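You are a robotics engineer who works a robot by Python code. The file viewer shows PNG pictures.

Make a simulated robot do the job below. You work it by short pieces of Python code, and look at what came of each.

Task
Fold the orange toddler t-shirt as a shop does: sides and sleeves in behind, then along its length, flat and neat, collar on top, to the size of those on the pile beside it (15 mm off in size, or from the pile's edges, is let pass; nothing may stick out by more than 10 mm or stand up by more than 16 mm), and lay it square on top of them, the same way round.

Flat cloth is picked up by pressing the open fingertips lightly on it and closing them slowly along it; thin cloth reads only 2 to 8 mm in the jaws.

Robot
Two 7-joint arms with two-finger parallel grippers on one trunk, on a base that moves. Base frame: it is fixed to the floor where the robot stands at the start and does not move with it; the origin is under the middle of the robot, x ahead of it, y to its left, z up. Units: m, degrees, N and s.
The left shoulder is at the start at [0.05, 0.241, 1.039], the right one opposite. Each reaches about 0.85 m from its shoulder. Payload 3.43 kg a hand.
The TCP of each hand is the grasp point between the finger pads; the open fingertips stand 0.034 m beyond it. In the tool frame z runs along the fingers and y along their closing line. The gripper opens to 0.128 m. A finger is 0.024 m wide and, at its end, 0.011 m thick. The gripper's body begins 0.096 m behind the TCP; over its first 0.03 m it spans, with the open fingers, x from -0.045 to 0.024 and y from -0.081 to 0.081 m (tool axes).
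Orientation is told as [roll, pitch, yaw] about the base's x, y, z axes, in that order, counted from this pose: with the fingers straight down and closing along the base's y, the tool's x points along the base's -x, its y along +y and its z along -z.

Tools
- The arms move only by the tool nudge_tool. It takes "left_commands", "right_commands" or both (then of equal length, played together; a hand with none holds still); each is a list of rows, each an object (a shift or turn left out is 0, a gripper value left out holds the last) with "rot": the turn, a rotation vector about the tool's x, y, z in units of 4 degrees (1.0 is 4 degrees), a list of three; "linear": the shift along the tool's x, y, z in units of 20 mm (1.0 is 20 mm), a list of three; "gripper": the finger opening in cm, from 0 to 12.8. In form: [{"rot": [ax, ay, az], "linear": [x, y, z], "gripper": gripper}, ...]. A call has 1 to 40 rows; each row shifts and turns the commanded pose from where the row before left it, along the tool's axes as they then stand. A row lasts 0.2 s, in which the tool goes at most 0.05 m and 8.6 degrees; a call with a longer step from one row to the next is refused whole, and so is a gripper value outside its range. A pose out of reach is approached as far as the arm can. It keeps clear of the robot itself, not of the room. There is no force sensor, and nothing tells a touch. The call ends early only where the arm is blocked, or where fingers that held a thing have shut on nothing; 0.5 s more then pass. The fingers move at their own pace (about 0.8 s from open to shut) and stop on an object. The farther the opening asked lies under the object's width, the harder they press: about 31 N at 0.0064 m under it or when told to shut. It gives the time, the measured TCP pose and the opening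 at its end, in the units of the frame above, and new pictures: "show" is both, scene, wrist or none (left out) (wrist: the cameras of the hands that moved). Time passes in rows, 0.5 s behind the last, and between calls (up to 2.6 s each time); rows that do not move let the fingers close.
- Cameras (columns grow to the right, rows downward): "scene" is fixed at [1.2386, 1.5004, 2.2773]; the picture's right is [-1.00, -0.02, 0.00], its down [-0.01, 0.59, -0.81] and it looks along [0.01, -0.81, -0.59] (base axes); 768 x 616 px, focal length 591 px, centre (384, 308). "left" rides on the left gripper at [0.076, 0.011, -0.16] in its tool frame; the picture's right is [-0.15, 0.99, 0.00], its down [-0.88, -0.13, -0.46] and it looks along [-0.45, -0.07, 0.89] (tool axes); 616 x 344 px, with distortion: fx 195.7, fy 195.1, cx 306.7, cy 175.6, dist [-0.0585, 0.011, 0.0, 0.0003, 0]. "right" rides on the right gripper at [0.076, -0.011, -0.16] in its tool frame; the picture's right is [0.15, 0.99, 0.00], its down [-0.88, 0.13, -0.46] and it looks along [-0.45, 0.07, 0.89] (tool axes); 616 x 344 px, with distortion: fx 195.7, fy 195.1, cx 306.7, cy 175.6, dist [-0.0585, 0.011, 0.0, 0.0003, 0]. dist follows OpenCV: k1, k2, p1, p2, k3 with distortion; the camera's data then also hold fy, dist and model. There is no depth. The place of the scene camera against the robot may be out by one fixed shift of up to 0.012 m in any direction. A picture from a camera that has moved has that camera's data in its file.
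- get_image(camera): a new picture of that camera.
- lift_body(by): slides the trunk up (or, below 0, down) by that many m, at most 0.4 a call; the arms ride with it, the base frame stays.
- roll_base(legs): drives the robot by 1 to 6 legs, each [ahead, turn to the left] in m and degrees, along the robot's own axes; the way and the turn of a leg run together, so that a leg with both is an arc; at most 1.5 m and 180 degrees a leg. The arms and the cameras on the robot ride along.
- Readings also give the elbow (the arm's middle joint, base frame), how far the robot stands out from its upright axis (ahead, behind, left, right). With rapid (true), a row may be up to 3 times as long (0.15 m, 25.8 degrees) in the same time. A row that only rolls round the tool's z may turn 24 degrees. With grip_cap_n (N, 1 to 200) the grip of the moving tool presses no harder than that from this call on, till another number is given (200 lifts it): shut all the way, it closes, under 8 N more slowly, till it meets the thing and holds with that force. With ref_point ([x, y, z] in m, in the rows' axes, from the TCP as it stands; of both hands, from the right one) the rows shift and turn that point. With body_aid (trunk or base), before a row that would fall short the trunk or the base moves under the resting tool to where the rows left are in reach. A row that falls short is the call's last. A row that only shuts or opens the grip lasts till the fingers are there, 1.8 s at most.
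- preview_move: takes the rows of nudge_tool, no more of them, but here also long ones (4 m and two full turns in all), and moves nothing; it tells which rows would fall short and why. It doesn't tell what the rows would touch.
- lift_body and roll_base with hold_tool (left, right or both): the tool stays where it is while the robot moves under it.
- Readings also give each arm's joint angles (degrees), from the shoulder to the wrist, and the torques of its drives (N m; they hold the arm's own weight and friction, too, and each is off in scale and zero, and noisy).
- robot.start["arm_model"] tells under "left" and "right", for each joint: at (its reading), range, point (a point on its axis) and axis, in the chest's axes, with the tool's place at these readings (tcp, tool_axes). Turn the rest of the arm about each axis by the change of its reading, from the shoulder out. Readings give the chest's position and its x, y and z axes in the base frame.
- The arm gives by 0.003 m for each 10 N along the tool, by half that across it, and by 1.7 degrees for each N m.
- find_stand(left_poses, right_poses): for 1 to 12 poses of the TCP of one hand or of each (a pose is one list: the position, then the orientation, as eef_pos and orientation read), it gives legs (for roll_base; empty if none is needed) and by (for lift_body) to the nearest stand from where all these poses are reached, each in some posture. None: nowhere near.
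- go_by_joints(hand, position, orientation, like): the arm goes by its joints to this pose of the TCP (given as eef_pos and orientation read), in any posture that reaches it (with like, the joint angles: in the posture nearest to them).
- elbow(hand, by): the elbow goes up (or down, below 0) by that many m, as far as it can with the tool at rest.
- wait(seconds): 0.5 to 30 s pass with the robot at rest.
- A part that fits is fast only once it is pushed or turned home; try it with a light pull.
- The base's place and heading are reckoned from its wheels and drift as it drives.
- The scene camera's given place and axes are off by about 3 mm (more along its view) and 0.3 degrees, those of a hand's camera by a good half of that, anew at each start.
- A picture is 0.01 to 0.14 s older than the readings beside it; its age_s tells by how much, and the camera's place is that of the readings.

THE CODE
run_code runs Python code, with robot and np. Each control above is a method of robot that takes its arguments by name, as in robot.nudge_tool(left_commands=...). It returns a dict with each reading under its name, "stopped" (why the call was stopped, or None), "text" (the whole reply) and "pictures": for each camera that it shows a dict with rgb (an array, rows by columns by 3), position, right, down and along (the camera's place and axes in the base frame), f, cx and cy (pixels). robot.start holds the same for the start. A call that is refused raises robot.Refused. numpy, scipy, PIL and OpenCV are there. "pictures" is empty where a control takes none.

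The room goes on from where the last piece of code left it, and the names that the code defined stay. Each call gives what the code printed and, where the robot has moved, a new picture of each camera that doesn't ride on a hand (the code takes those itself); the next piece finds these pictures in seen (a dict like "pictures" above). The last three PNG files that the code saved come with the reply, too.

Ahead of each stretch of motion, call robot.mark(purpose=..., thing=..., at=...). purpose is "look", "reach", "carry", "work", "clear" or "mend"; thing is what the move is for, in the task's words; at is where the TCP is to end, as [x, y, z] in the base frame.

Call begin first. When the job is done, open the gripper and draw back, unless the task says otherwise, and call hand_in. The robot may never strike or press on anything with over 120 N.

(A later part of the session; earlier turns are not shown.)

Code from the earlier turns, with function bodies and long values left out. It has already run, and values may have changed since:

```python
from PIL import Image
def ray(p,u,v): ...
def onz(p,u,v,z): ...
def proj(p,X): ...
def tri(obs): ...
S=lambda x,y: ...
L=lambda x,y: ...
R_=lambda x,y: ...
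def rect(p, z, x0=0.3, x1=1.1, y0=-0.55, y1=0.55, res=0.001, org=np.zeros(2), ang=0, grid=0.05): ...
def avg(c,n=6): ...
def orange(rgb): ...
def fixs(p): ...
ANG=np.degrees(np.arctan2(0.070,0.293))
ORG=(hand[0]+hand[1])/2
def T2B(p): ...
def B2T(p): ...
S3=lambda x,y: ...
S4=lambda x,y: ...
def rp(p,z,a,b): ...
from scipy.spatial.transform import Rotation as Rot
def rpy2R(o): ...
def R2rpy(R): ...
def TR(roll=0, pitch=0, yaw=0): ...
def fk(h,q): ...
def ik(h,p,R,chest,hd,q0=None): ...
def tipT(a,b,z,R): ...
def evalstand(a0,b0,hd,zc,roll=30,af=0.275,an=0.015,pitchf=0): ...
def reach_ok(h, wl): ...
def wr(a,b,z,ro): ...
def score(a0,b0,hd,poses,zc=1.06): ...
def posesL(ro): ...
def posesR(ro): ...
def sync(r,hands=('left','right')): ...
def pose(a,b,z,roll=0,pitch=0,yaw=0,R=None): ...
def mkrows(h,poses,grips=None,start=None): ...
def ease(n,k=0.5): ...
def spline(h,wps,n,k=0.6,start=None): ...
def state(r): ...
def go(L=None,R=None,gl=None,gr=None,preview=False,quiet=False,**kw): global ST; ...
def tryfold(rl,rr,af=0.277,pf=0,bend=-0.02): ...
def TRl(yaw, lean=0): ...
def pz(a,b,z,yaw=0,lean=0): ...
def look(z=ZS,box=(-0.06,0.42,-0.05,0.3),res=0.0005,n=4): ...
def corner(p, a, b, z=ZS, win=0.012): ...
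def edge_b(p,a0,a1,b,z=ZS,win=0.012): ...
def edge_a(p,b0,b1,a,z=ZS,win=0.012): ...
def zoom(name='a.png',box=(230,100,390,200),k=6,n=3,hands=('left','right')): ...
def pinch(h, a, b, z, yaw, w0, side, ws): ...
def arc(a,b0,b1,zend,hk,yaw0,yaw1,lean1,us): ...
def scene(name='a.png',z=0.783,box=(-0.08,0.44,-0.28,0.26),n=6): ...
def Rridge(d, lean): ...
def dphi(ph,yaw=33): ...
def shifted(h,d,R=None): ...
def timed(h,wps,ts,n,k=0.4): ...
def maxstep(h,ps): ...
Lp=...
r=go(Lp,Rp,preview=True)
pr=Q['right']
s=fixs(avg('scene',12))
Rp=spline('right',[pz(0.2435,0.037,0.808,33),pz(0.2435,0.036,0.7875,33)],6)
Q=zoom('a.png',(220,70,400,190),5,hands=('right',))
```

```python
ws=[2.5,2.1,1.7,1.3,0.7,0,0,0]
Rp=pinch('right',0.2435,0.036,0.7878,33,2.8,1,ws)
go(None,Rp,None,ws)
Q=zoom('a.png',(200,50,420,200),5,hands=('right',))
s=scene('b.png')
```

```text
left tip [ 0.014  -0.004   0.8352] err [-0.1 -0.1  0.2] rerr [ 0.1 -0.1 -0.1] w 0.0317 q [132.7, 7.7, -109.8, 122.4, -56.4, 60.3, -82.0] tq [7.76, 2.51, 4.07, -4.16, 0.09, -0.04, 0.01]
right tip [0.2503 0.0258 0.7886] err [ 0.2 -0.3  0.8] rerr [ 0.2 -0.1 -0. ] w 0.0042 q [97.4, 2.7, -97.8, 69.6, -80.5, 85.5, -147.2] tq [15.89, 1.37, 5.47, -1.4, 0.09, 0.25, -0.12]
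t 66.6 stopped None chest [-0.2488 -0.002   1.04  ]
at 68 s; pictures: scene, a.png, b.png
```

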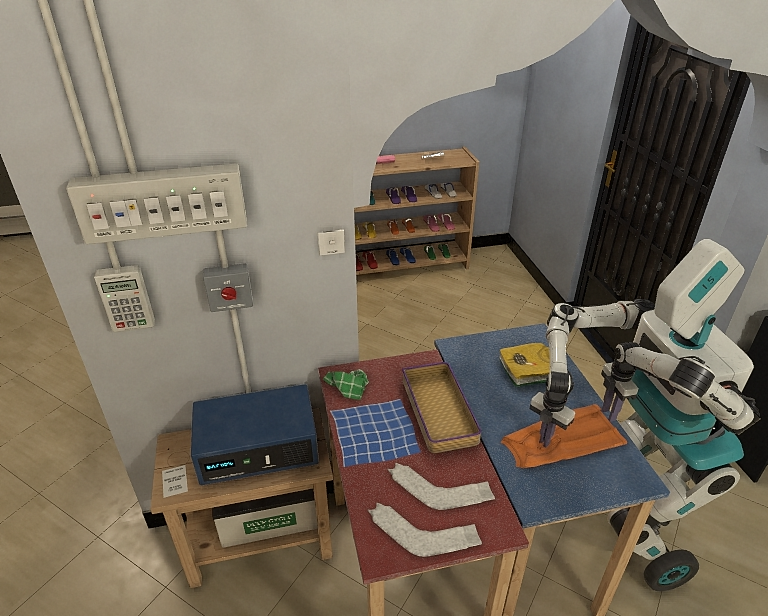

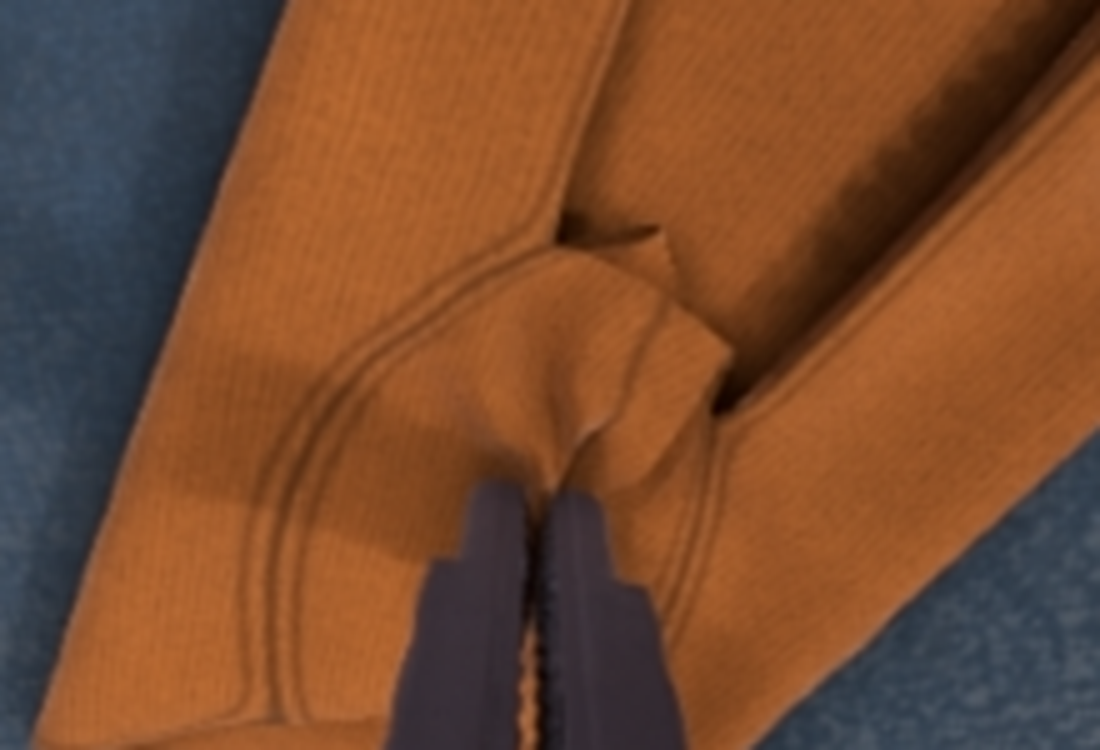

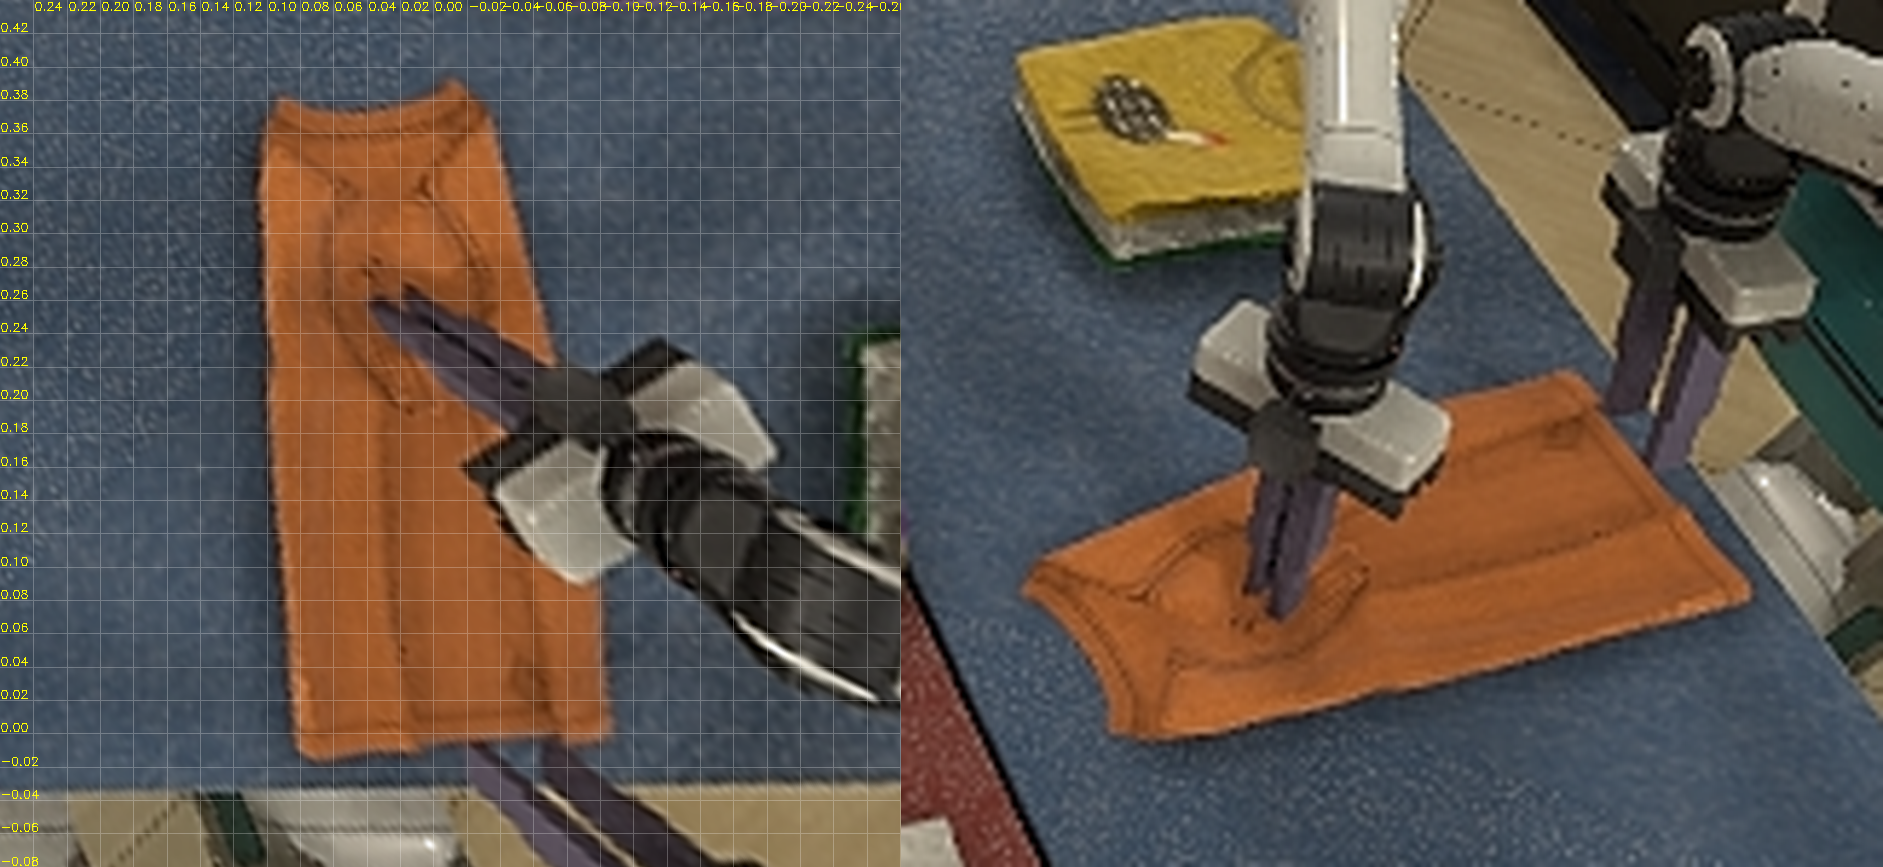

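```python
SFo=np.array([-0.012,0.0075]);SFa=4.8
def SF(a,b):
    c,s_=np.cos(np.radians(SFa)),np.sin(np.radians(SFa));return SFo[0]+c*a-s_*b,SFo[1]+s_*a+c*b
def Rz(d): return Rot.from_euler('z',d,degrees=True).as_matrix()
us=ease(12,0.5);Rp=[]
for u in us:
    ph=180-90*u;c,s_=np.cos(np.radians(ph)),np.sin(np.radians(ph))
    a,b=SF(0.263+0.012*u,-0.099-0.0953*c)
    Rp.append(pose(a,b,0.7886+0.078*(0.8*s_+0.2*(1+c)),R=Rz(SFa*u)@Rridge(dphi(ph,-33),15*u)))
Lp=timed('left',[pz(0.03,0.10,0.86,-5),pz(0.14,0.16,0.88,-18)],[0.5,1],12)
print(maxstep('left',Lp),maxstep('right',Rp))
r=go(Lp,Rp,preview=True)
if 'every row' in r['text']:
    robot.mark(purpose='mend',thing='orange t-shirt: lift the right sleeve to lay it anew',at=Rp[-1][0].round(3).tolist())
    go(Lp,Rp,[2.8]*12,None)
    Q=look(z=0.785,box=(-0.06,0.42,-0.14,0.14))
    s=scene('b.png')
```

```text
(np.float64(0.025), np.float64(2.6)) (np.float64(0.015), np.float64(5.0))
every row is in reach
left tip [0.1396 0.1602 0.8804] err [-0.4  0.3  0.4] rerr [-0.1 -0.1 -0. ] w 0.0278 q [130.1, 40.0, -116.0, 114.6, -62.0, 80.0, -132.7] tq [9.62, -2.81, 5.01, -3.58, -0.04, -0.14, 0.04]
right tip [ 0.2709 -0.069   0.8665] err [ 0.6 -0.8 -0.1] rerr [ 0.  -0.   0.1] w 0.0039 q [102.6, 41.6, -95.4, 117.5, -107.3, 63.5, -107.5] tq [12.82, -0.46, 6.54, -1.7, -0.21, -0.27, -0.13]
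t 71.1 stopped None chest [-0.2487 -0.002   1.0392]
at 71 s; pictures: scene, a.png, c.png, b.png
```

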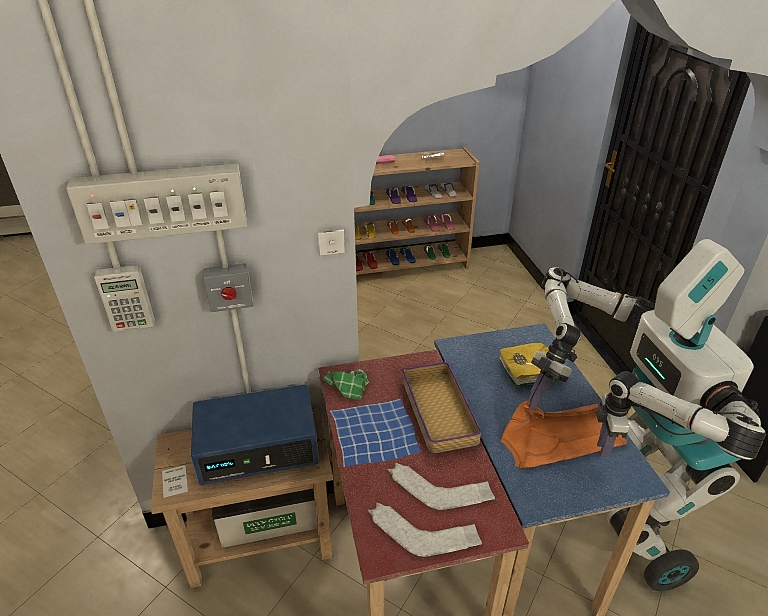

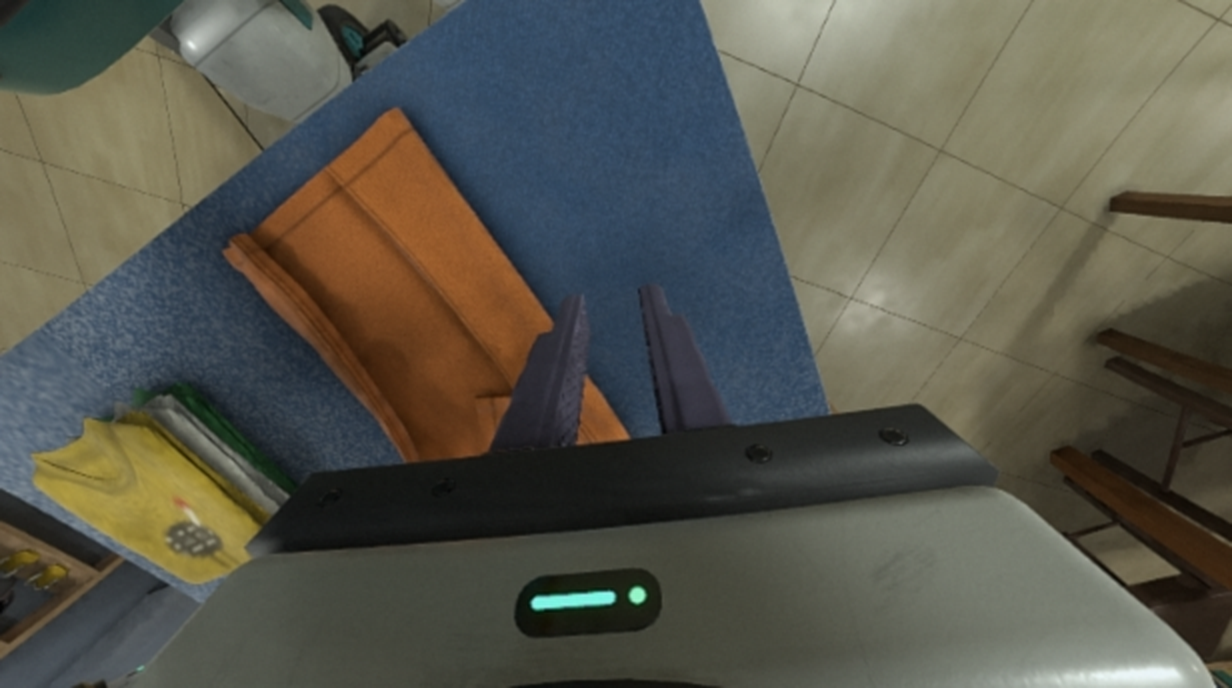

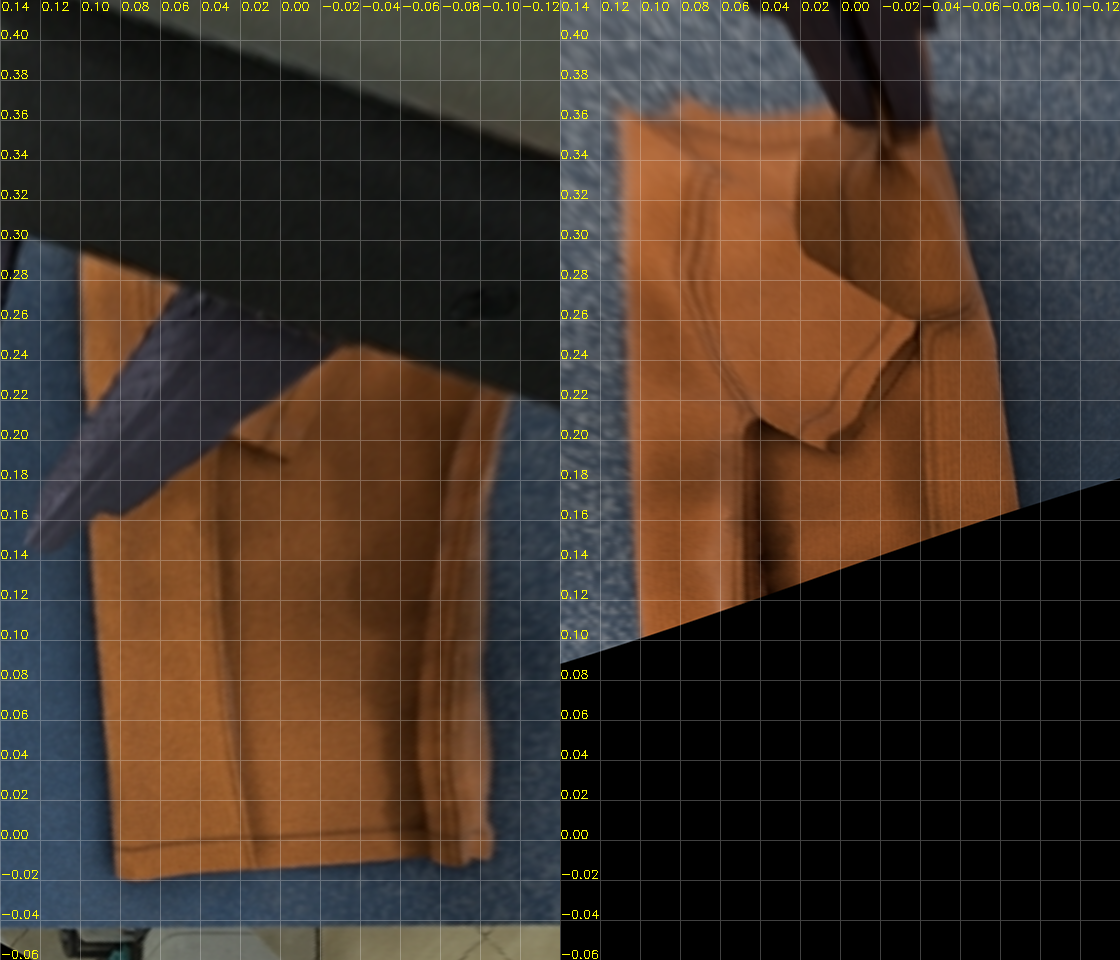

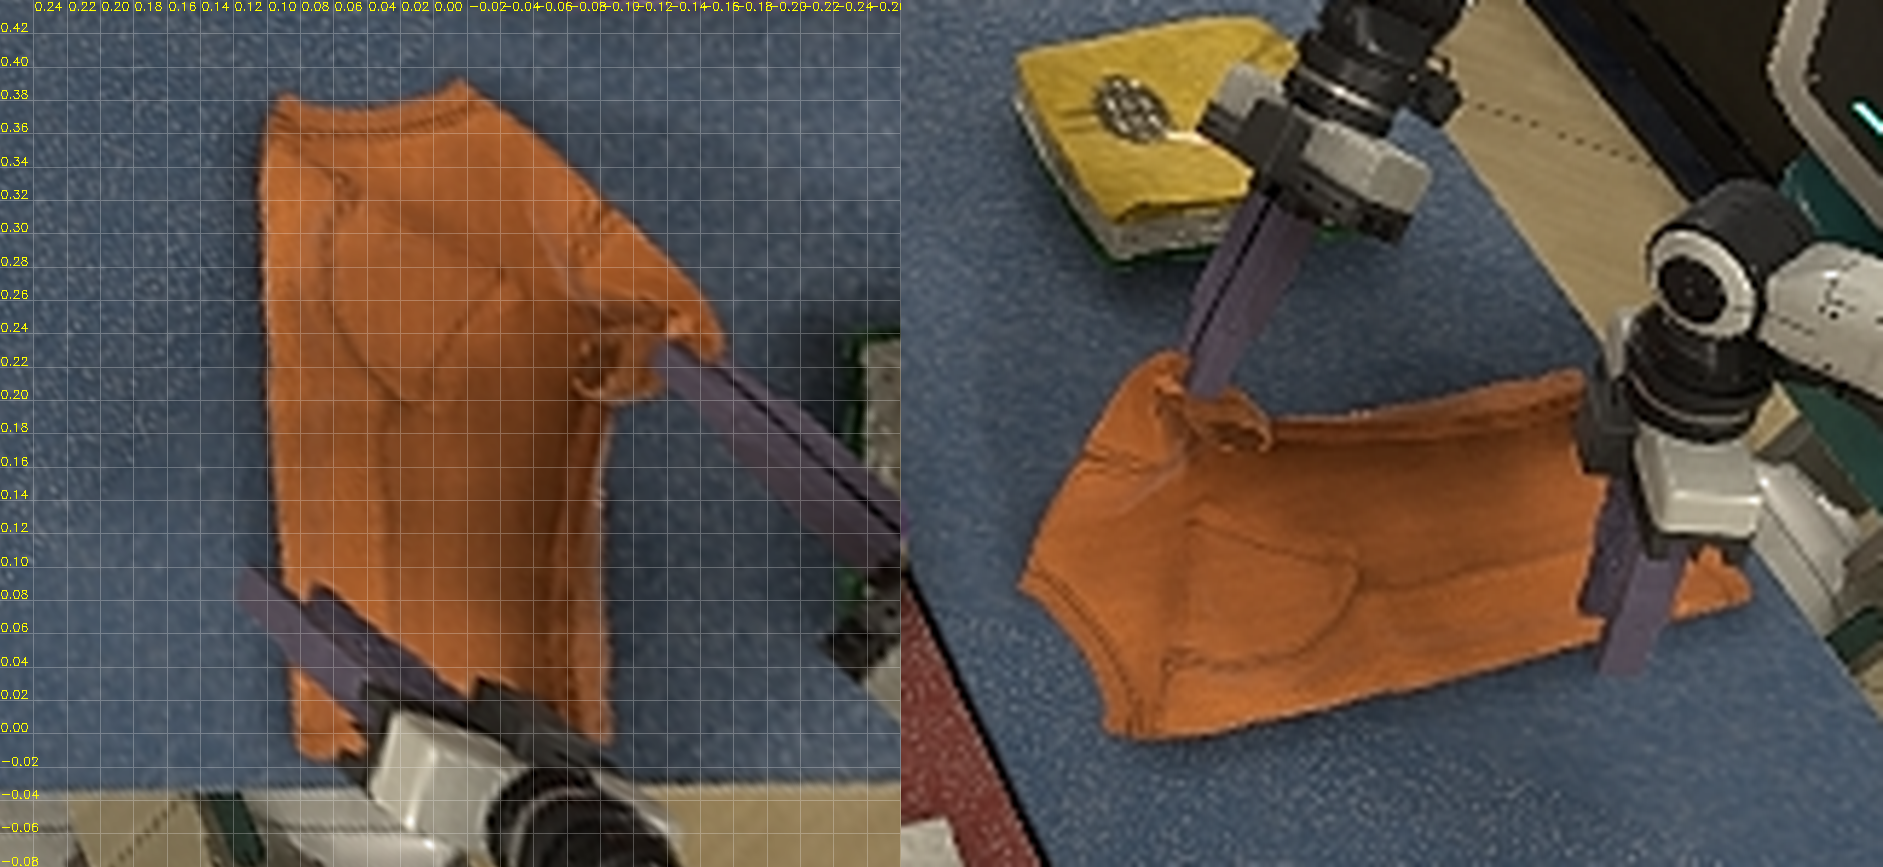

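```python
a,b=SF(0.277,-0.128)
Rp=timed('right',[pose(a,b,0.850,R=Rz(SFa)@Rridge(dphi(80,-33),42))],[1],8)
Rp+=[Rp[-1]]*4
Lp=timed('left',[pz(0.215,0.075,0.86,-26),pz(0.2415,-0.003,0.812,-29)],[0.6,1],12)
print(maxstep('left',Lp),maxstep('right',Rp))
r=go(Lp+[pz(0.2415,-0.004,0.785,-29)],Rp+[Rp[-1]],preview=True)
if 'every row' in r['text']:
    robot.mark(purpose='mend',thing='orange t-shirt: left sleeve lies too far in',at=Lp[-1][0].round(3).tolist())
    go(Lp,Rp)
    Q=look(z=0.787,box=(-0.06,0.42,-0.14,0.14))
    s=scene('b.png')
```

```text
(np.float64(0.021), np.float64(1.4)) (np.float64(0.007), np.float64(3.7))
every row is in reach
left tip [ 0.241  -0.0029  0.8123] err [-0.6  0.   0.3] rerr [ 0.2 -0.1  0.2] w 0.0278 q [111.9, 5.8, -113.7, 76.9, -63.3, 75.8, -145.4] tq [13.02, 1.58, 5.18, -3.76, -0.02, -0.14, 0.0]
right tip [ 0.2749 -0.097   0.8494] err [ 0.2 -0.1 -0.6] rerr [ 0.2  0.1 -0.1] w 0.0039 q [88.2, 60.6, -91.8, 114.5, -87.2, 36.1, -139.9] tq [11.96, 1.21, 6.8, -0.32, 0.33, -0.74, -0.1]
t 73.9 stopped None chest [-0.2488 -0.0019  1.0393]
at 74 s; pictures: scene, a.png, c.png, b.png
```

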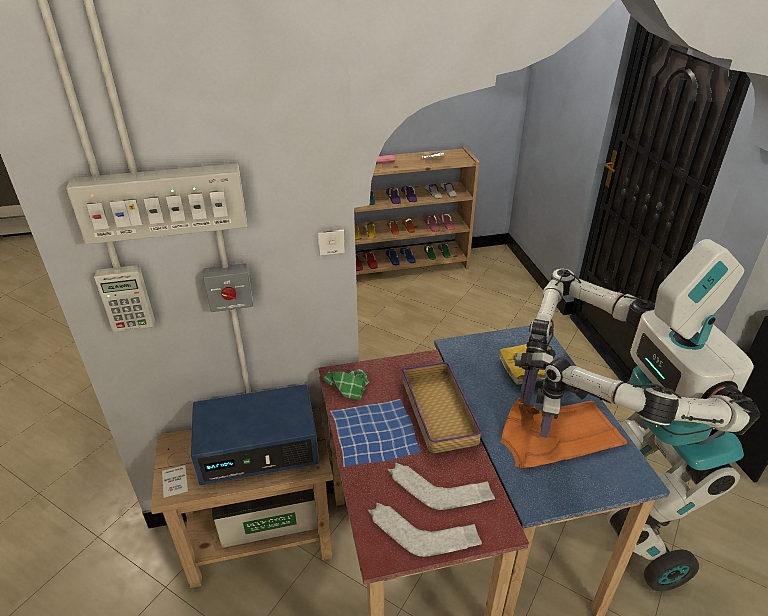

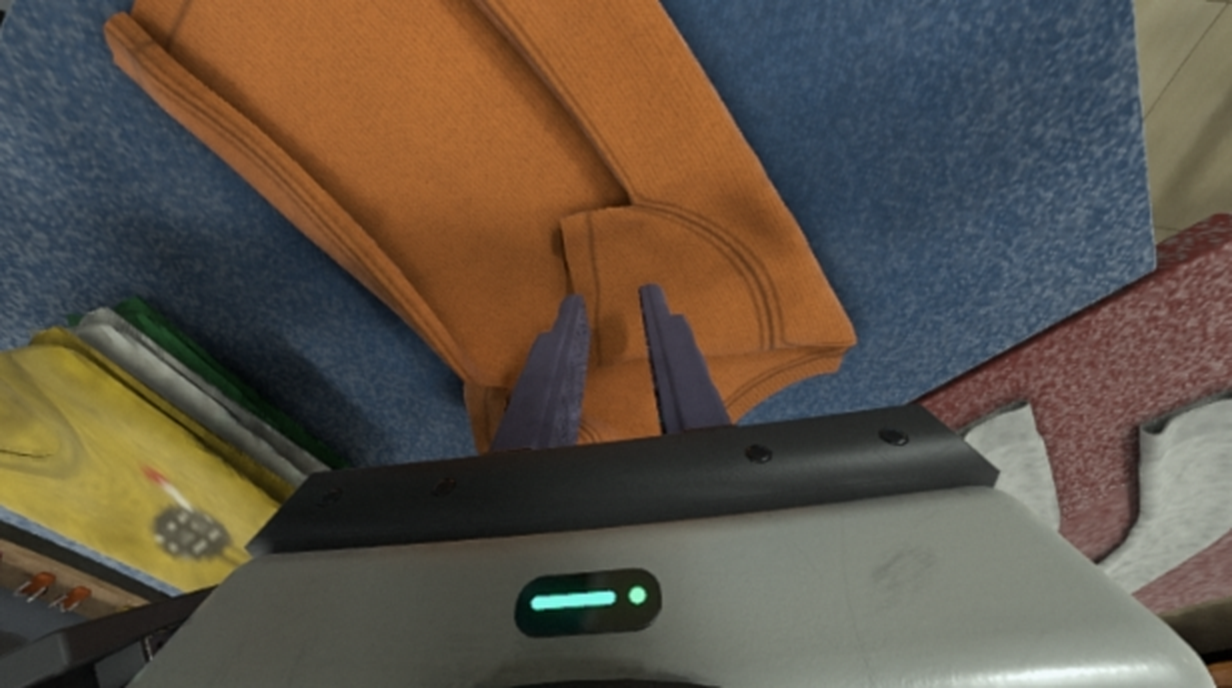

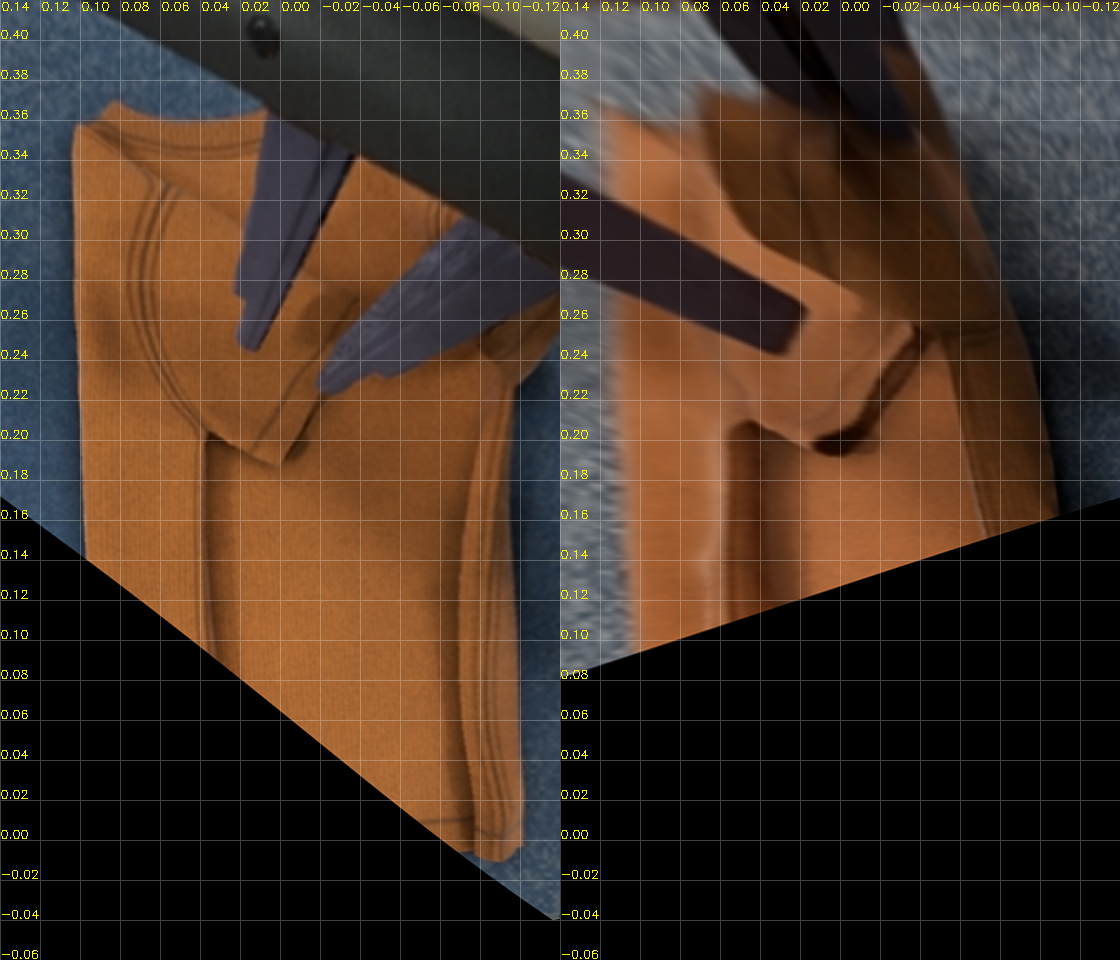

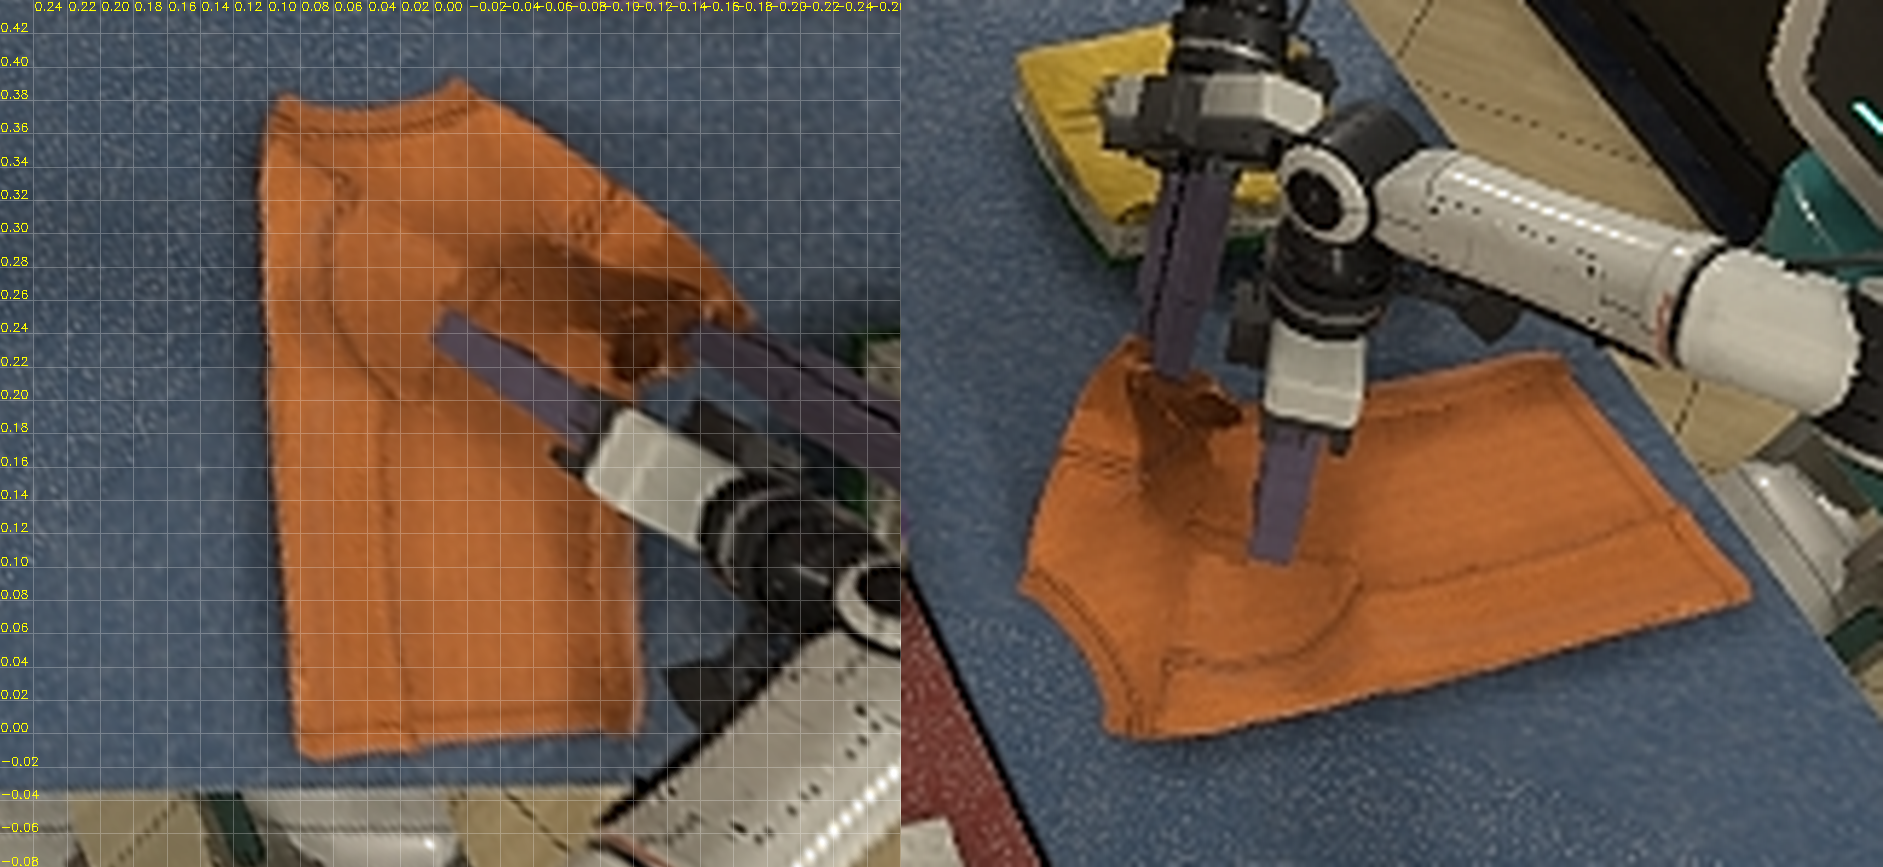

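```python
ws=[2.5,2.1,1.7,1.3,0.7,0,0,0]
Lp=spline('left',[pz(0.2395,-0.0055,0.7845,-29)],5)+[pz(0.2395,-0.0055,0.7845,-29)]+pinch('left',0.2395,-0.0055,0.7845,-29,2.8,-1,ws)
robot.mark(purpose='mend',thing='orange t-shirt: pinch the left cuff',at=Lp[-1][0].round(3).tolist())
go(Lp,None,[None]*6+ws,None)
Q=zoom('a.png',(200,50,420,200),5,hands=('left',))
s=scene('b.png')
```

```text
left tip [0.2449 0.0049 0.7856] err [-0.5 -0.1  1.1] rerr [-0.  -0.1  0.2] w 0.0026 q [109.2, 6.8, -115.0, 77.7, -65.6, 73.3, -145.5] tq [12.78, 1.02, 4.62, -3.54, -0.03, 0.09, 0.01]
right tip [ 0.2749 -0.0971  0.8492] err [ 0.1 -0.3 -0.8] rerr [ 0.2  0.1 -0.1] w 0.0039 q [88.2, 60.6, -91.8, 114.5, -87.2, 36.1, -139.9] tq [12.26, 0.83, 7.0, 0.12, 0.34, -0.7, -0.1]
t 76.8 stopped None chest [-0.2487 -0.0021  1.0393]
at 77 s; pictures: scene, a.png, b.png
```

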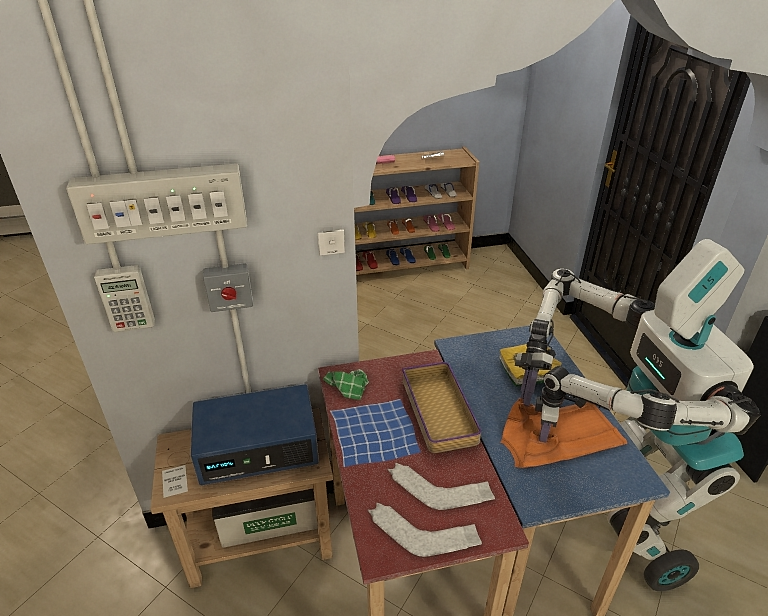

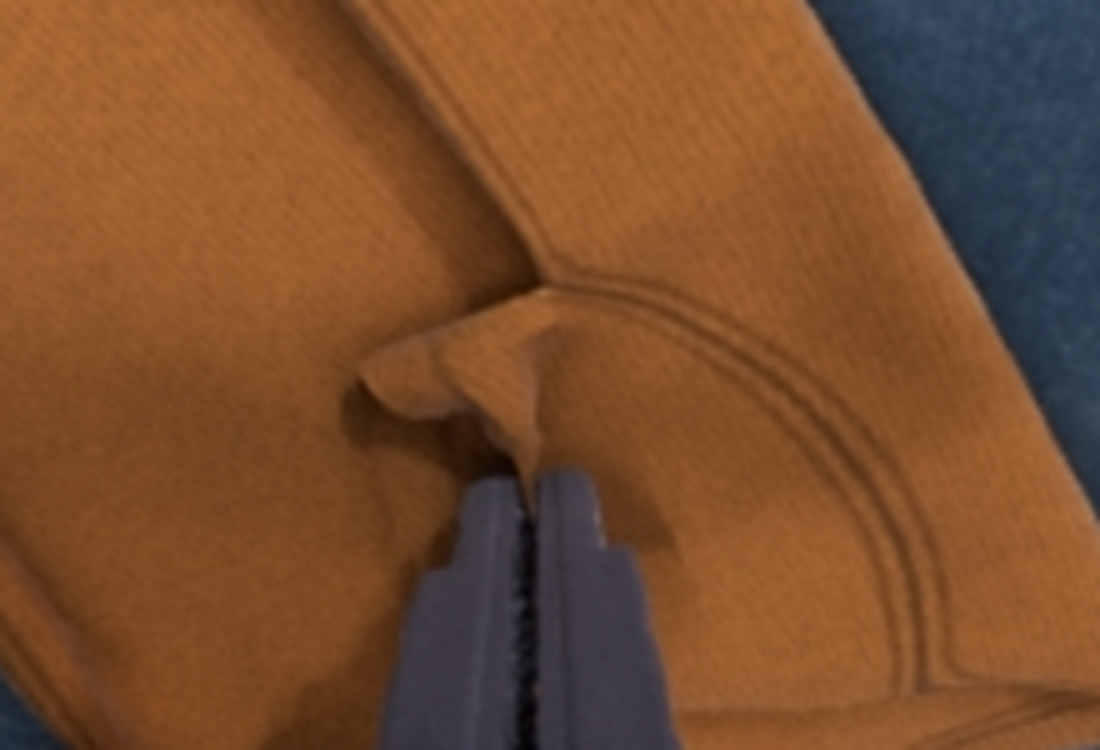

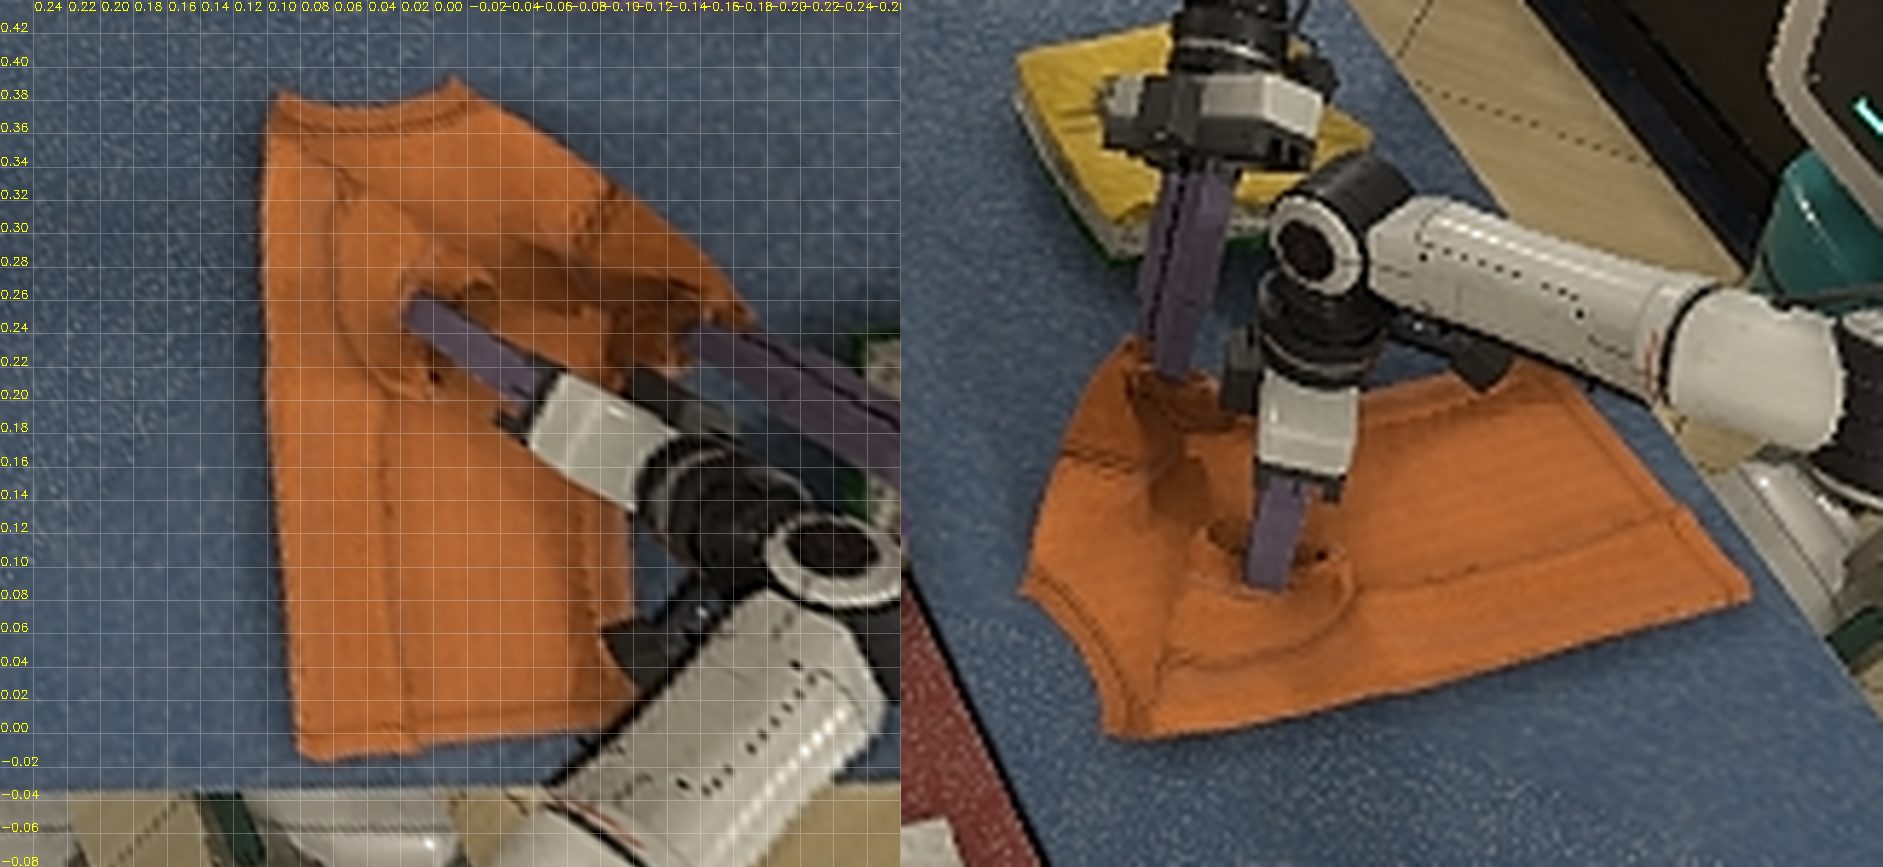

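```python
us=ease(12,0.5);Lp=[]
for u in us:
    ph=180-90*u;c,s_=np.cos(np.radians(ph)),np.sin(np.radians(ph))
    a,b=SF(0.256+0.021*u,0.106+0.130*c)
    Lp.append(pose(a,b,0.7856+0.082*(0.85*s_+0.15*(1+c)),R=Rz(4+0.8*u)@Rridge(dphi(ph,33),-10*u)))
print(maxstep('left',Lp))
r=go(Lp,None,preview=True)
if 'every row' in r['text']:
    robot.mark(purpose='mend',thing='orange t-shirt: lift the left sleeve to lay it anew',at=Lp[-1][0].round(3).tolist())
    go(Lp,None)
    Q=look(z=0.783,box=(-0.06,0.42,-0.14,0.16))
    s=scene('b.png')
```

```text
(np.float64(0.019), np.float64(5.3))
every row is in reach
left tip [0.2555 0.1358 0.8677] err [ 0.3 -0.7  0.1] rerr [0.2 0.1 0.1] w 0.0026 q [131.7, 40.9, -126.3, 125.1, -103.1, 54.3, -90.3] tq [9.5, -2.77, 5.18, -3.8, -0.42, -0.11, 0.0]
right tip [ 0.275  -0.0975  0.8493] err [ 0.2 -0.7 -0.7] rerr [ 0.2  0.1 -0.2] w 0.0039 q [88.2, 60.6, -91.8, 114.5, -87.1, 36.2, -139.9] tq [12.26, 0.5, 6.9, -0.2, 0.43, -0.74, -0.14]
t 79.8 stopped None chest [-0.2486 -0.0022  1.039 ]
at 80 s; pictures: scene, a.png, c.png, b.png
```

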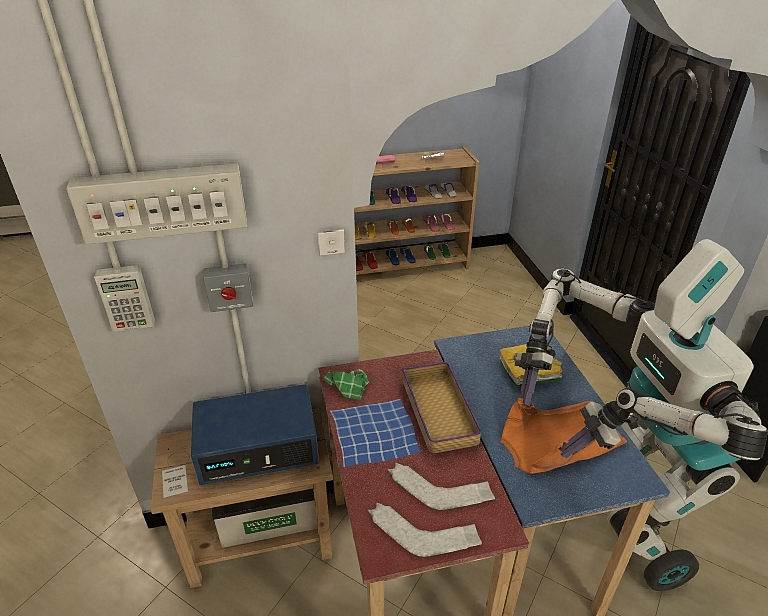

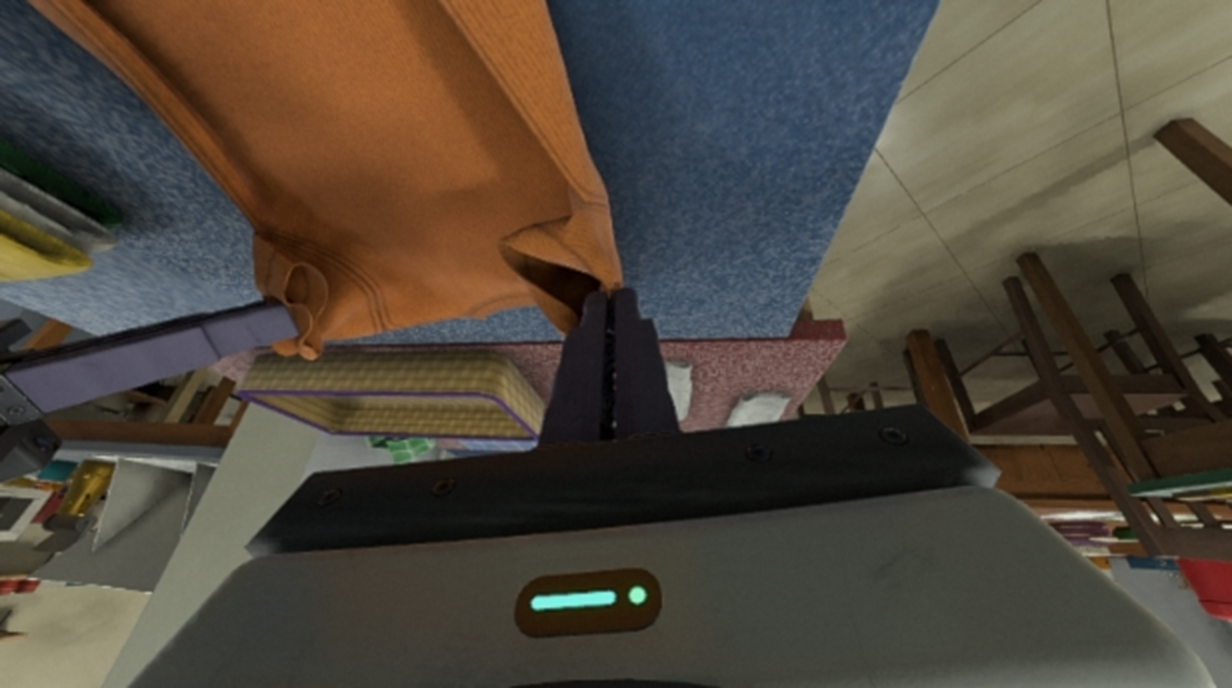

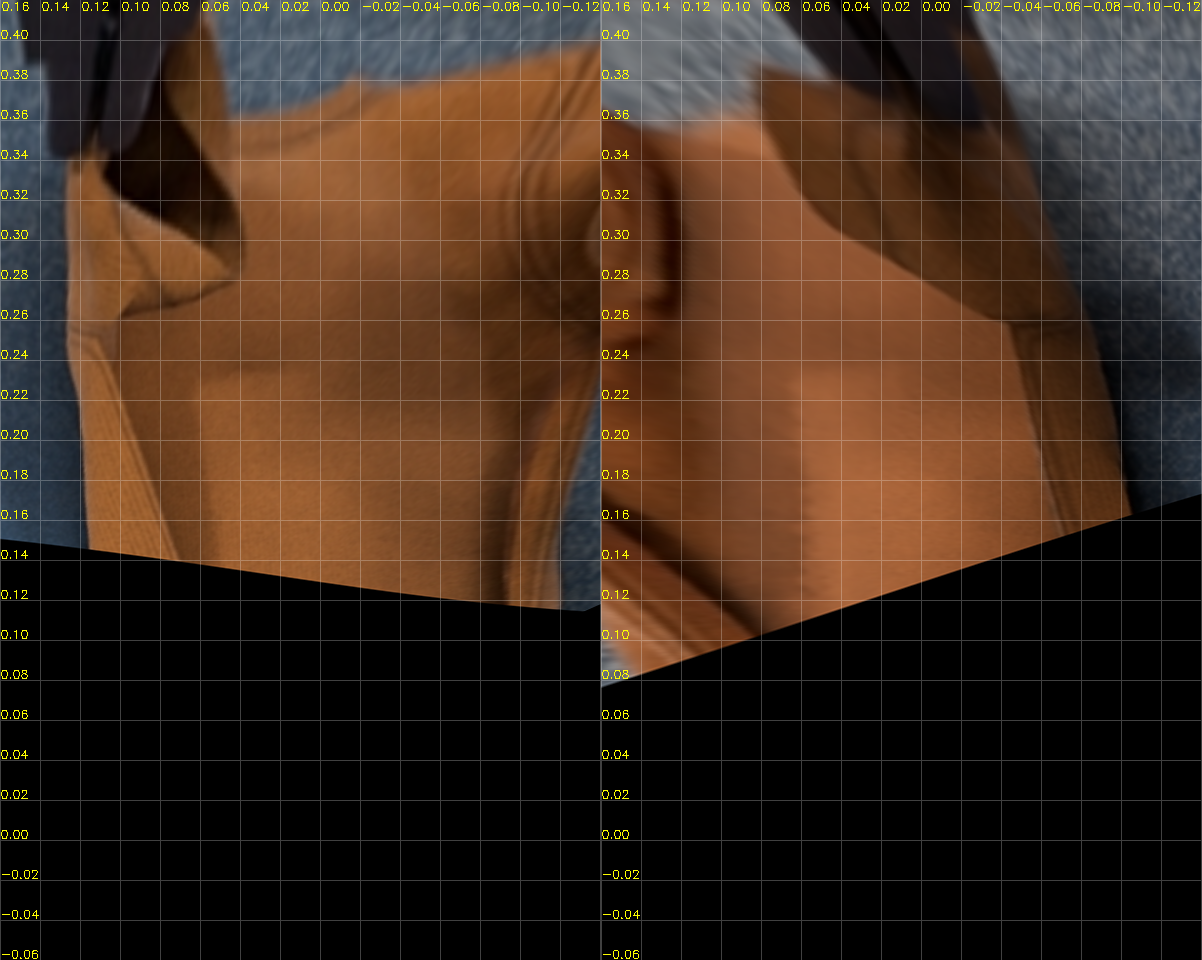

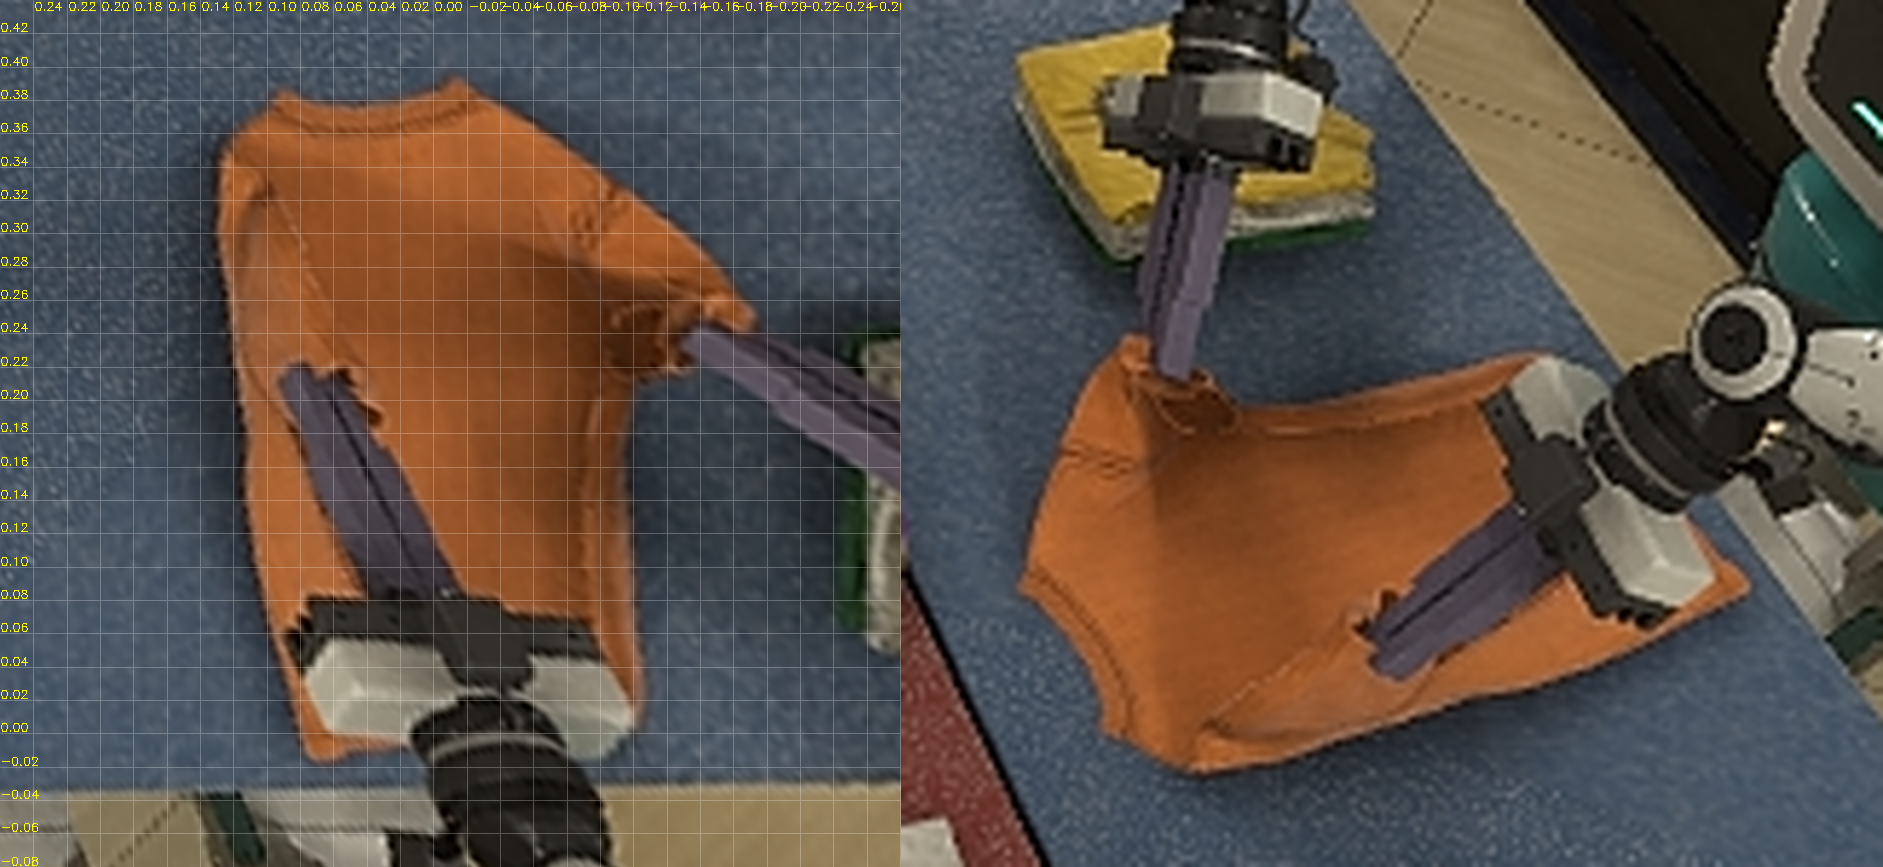

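```python
us=ease(11,0.5);Lp=[]
for u in us:
    ph=90+90*u;c,s_=np.cos(np.radians(ph)),np.sin(np.radians(ph))
    a,b=SF(0.277+0.002*u,0.106+0.098*c)
    Lp.append(pose(a,b,0.792+0.0757*s_,R=Rz(4.8)@Rridge(dphi(ph,33),-10+10*u)))
robot.mark(purpose='mend',thing='orange t-shirt: lay the left sleeve in',at=Lp[-1][0].round(3).tolist())
go(Lp,None)
Q=look(z=0.786,box=(-0.06,0.42,-0.14,0.16))
s=scene('b.png')
```

```text
left tip [0.2659 0.038  0.7928] err [ 0.4 -0.8  0.8] rerr [ 0.1 -0.1  0.1] w 0.0026 q [110.3, 10.1, -116.9, 76.1, -64.2, 73.9, -150.3] tq [13.0, 0.26, 4.79, -3.9, -0.01, 0.04, -0.07]
right tip [ 0.2751 -0.0972  0.8494] err [ 0.3 -0.4 -0.6] rerr [ 0.2  0.1 -0.1] w 0.0039 q [88.2, 60.6, -91.8, 114.5, -87.1, 36.2, -139.9] tq [11.63, 1.21, 7.14, -0.44, 0.42, -0.82, -0.14]
t 82.6 stopped None chest [-0.2485 -0.002   1.0393]
at 83 s; pictures: scene, a.png, c.png, b.png
```

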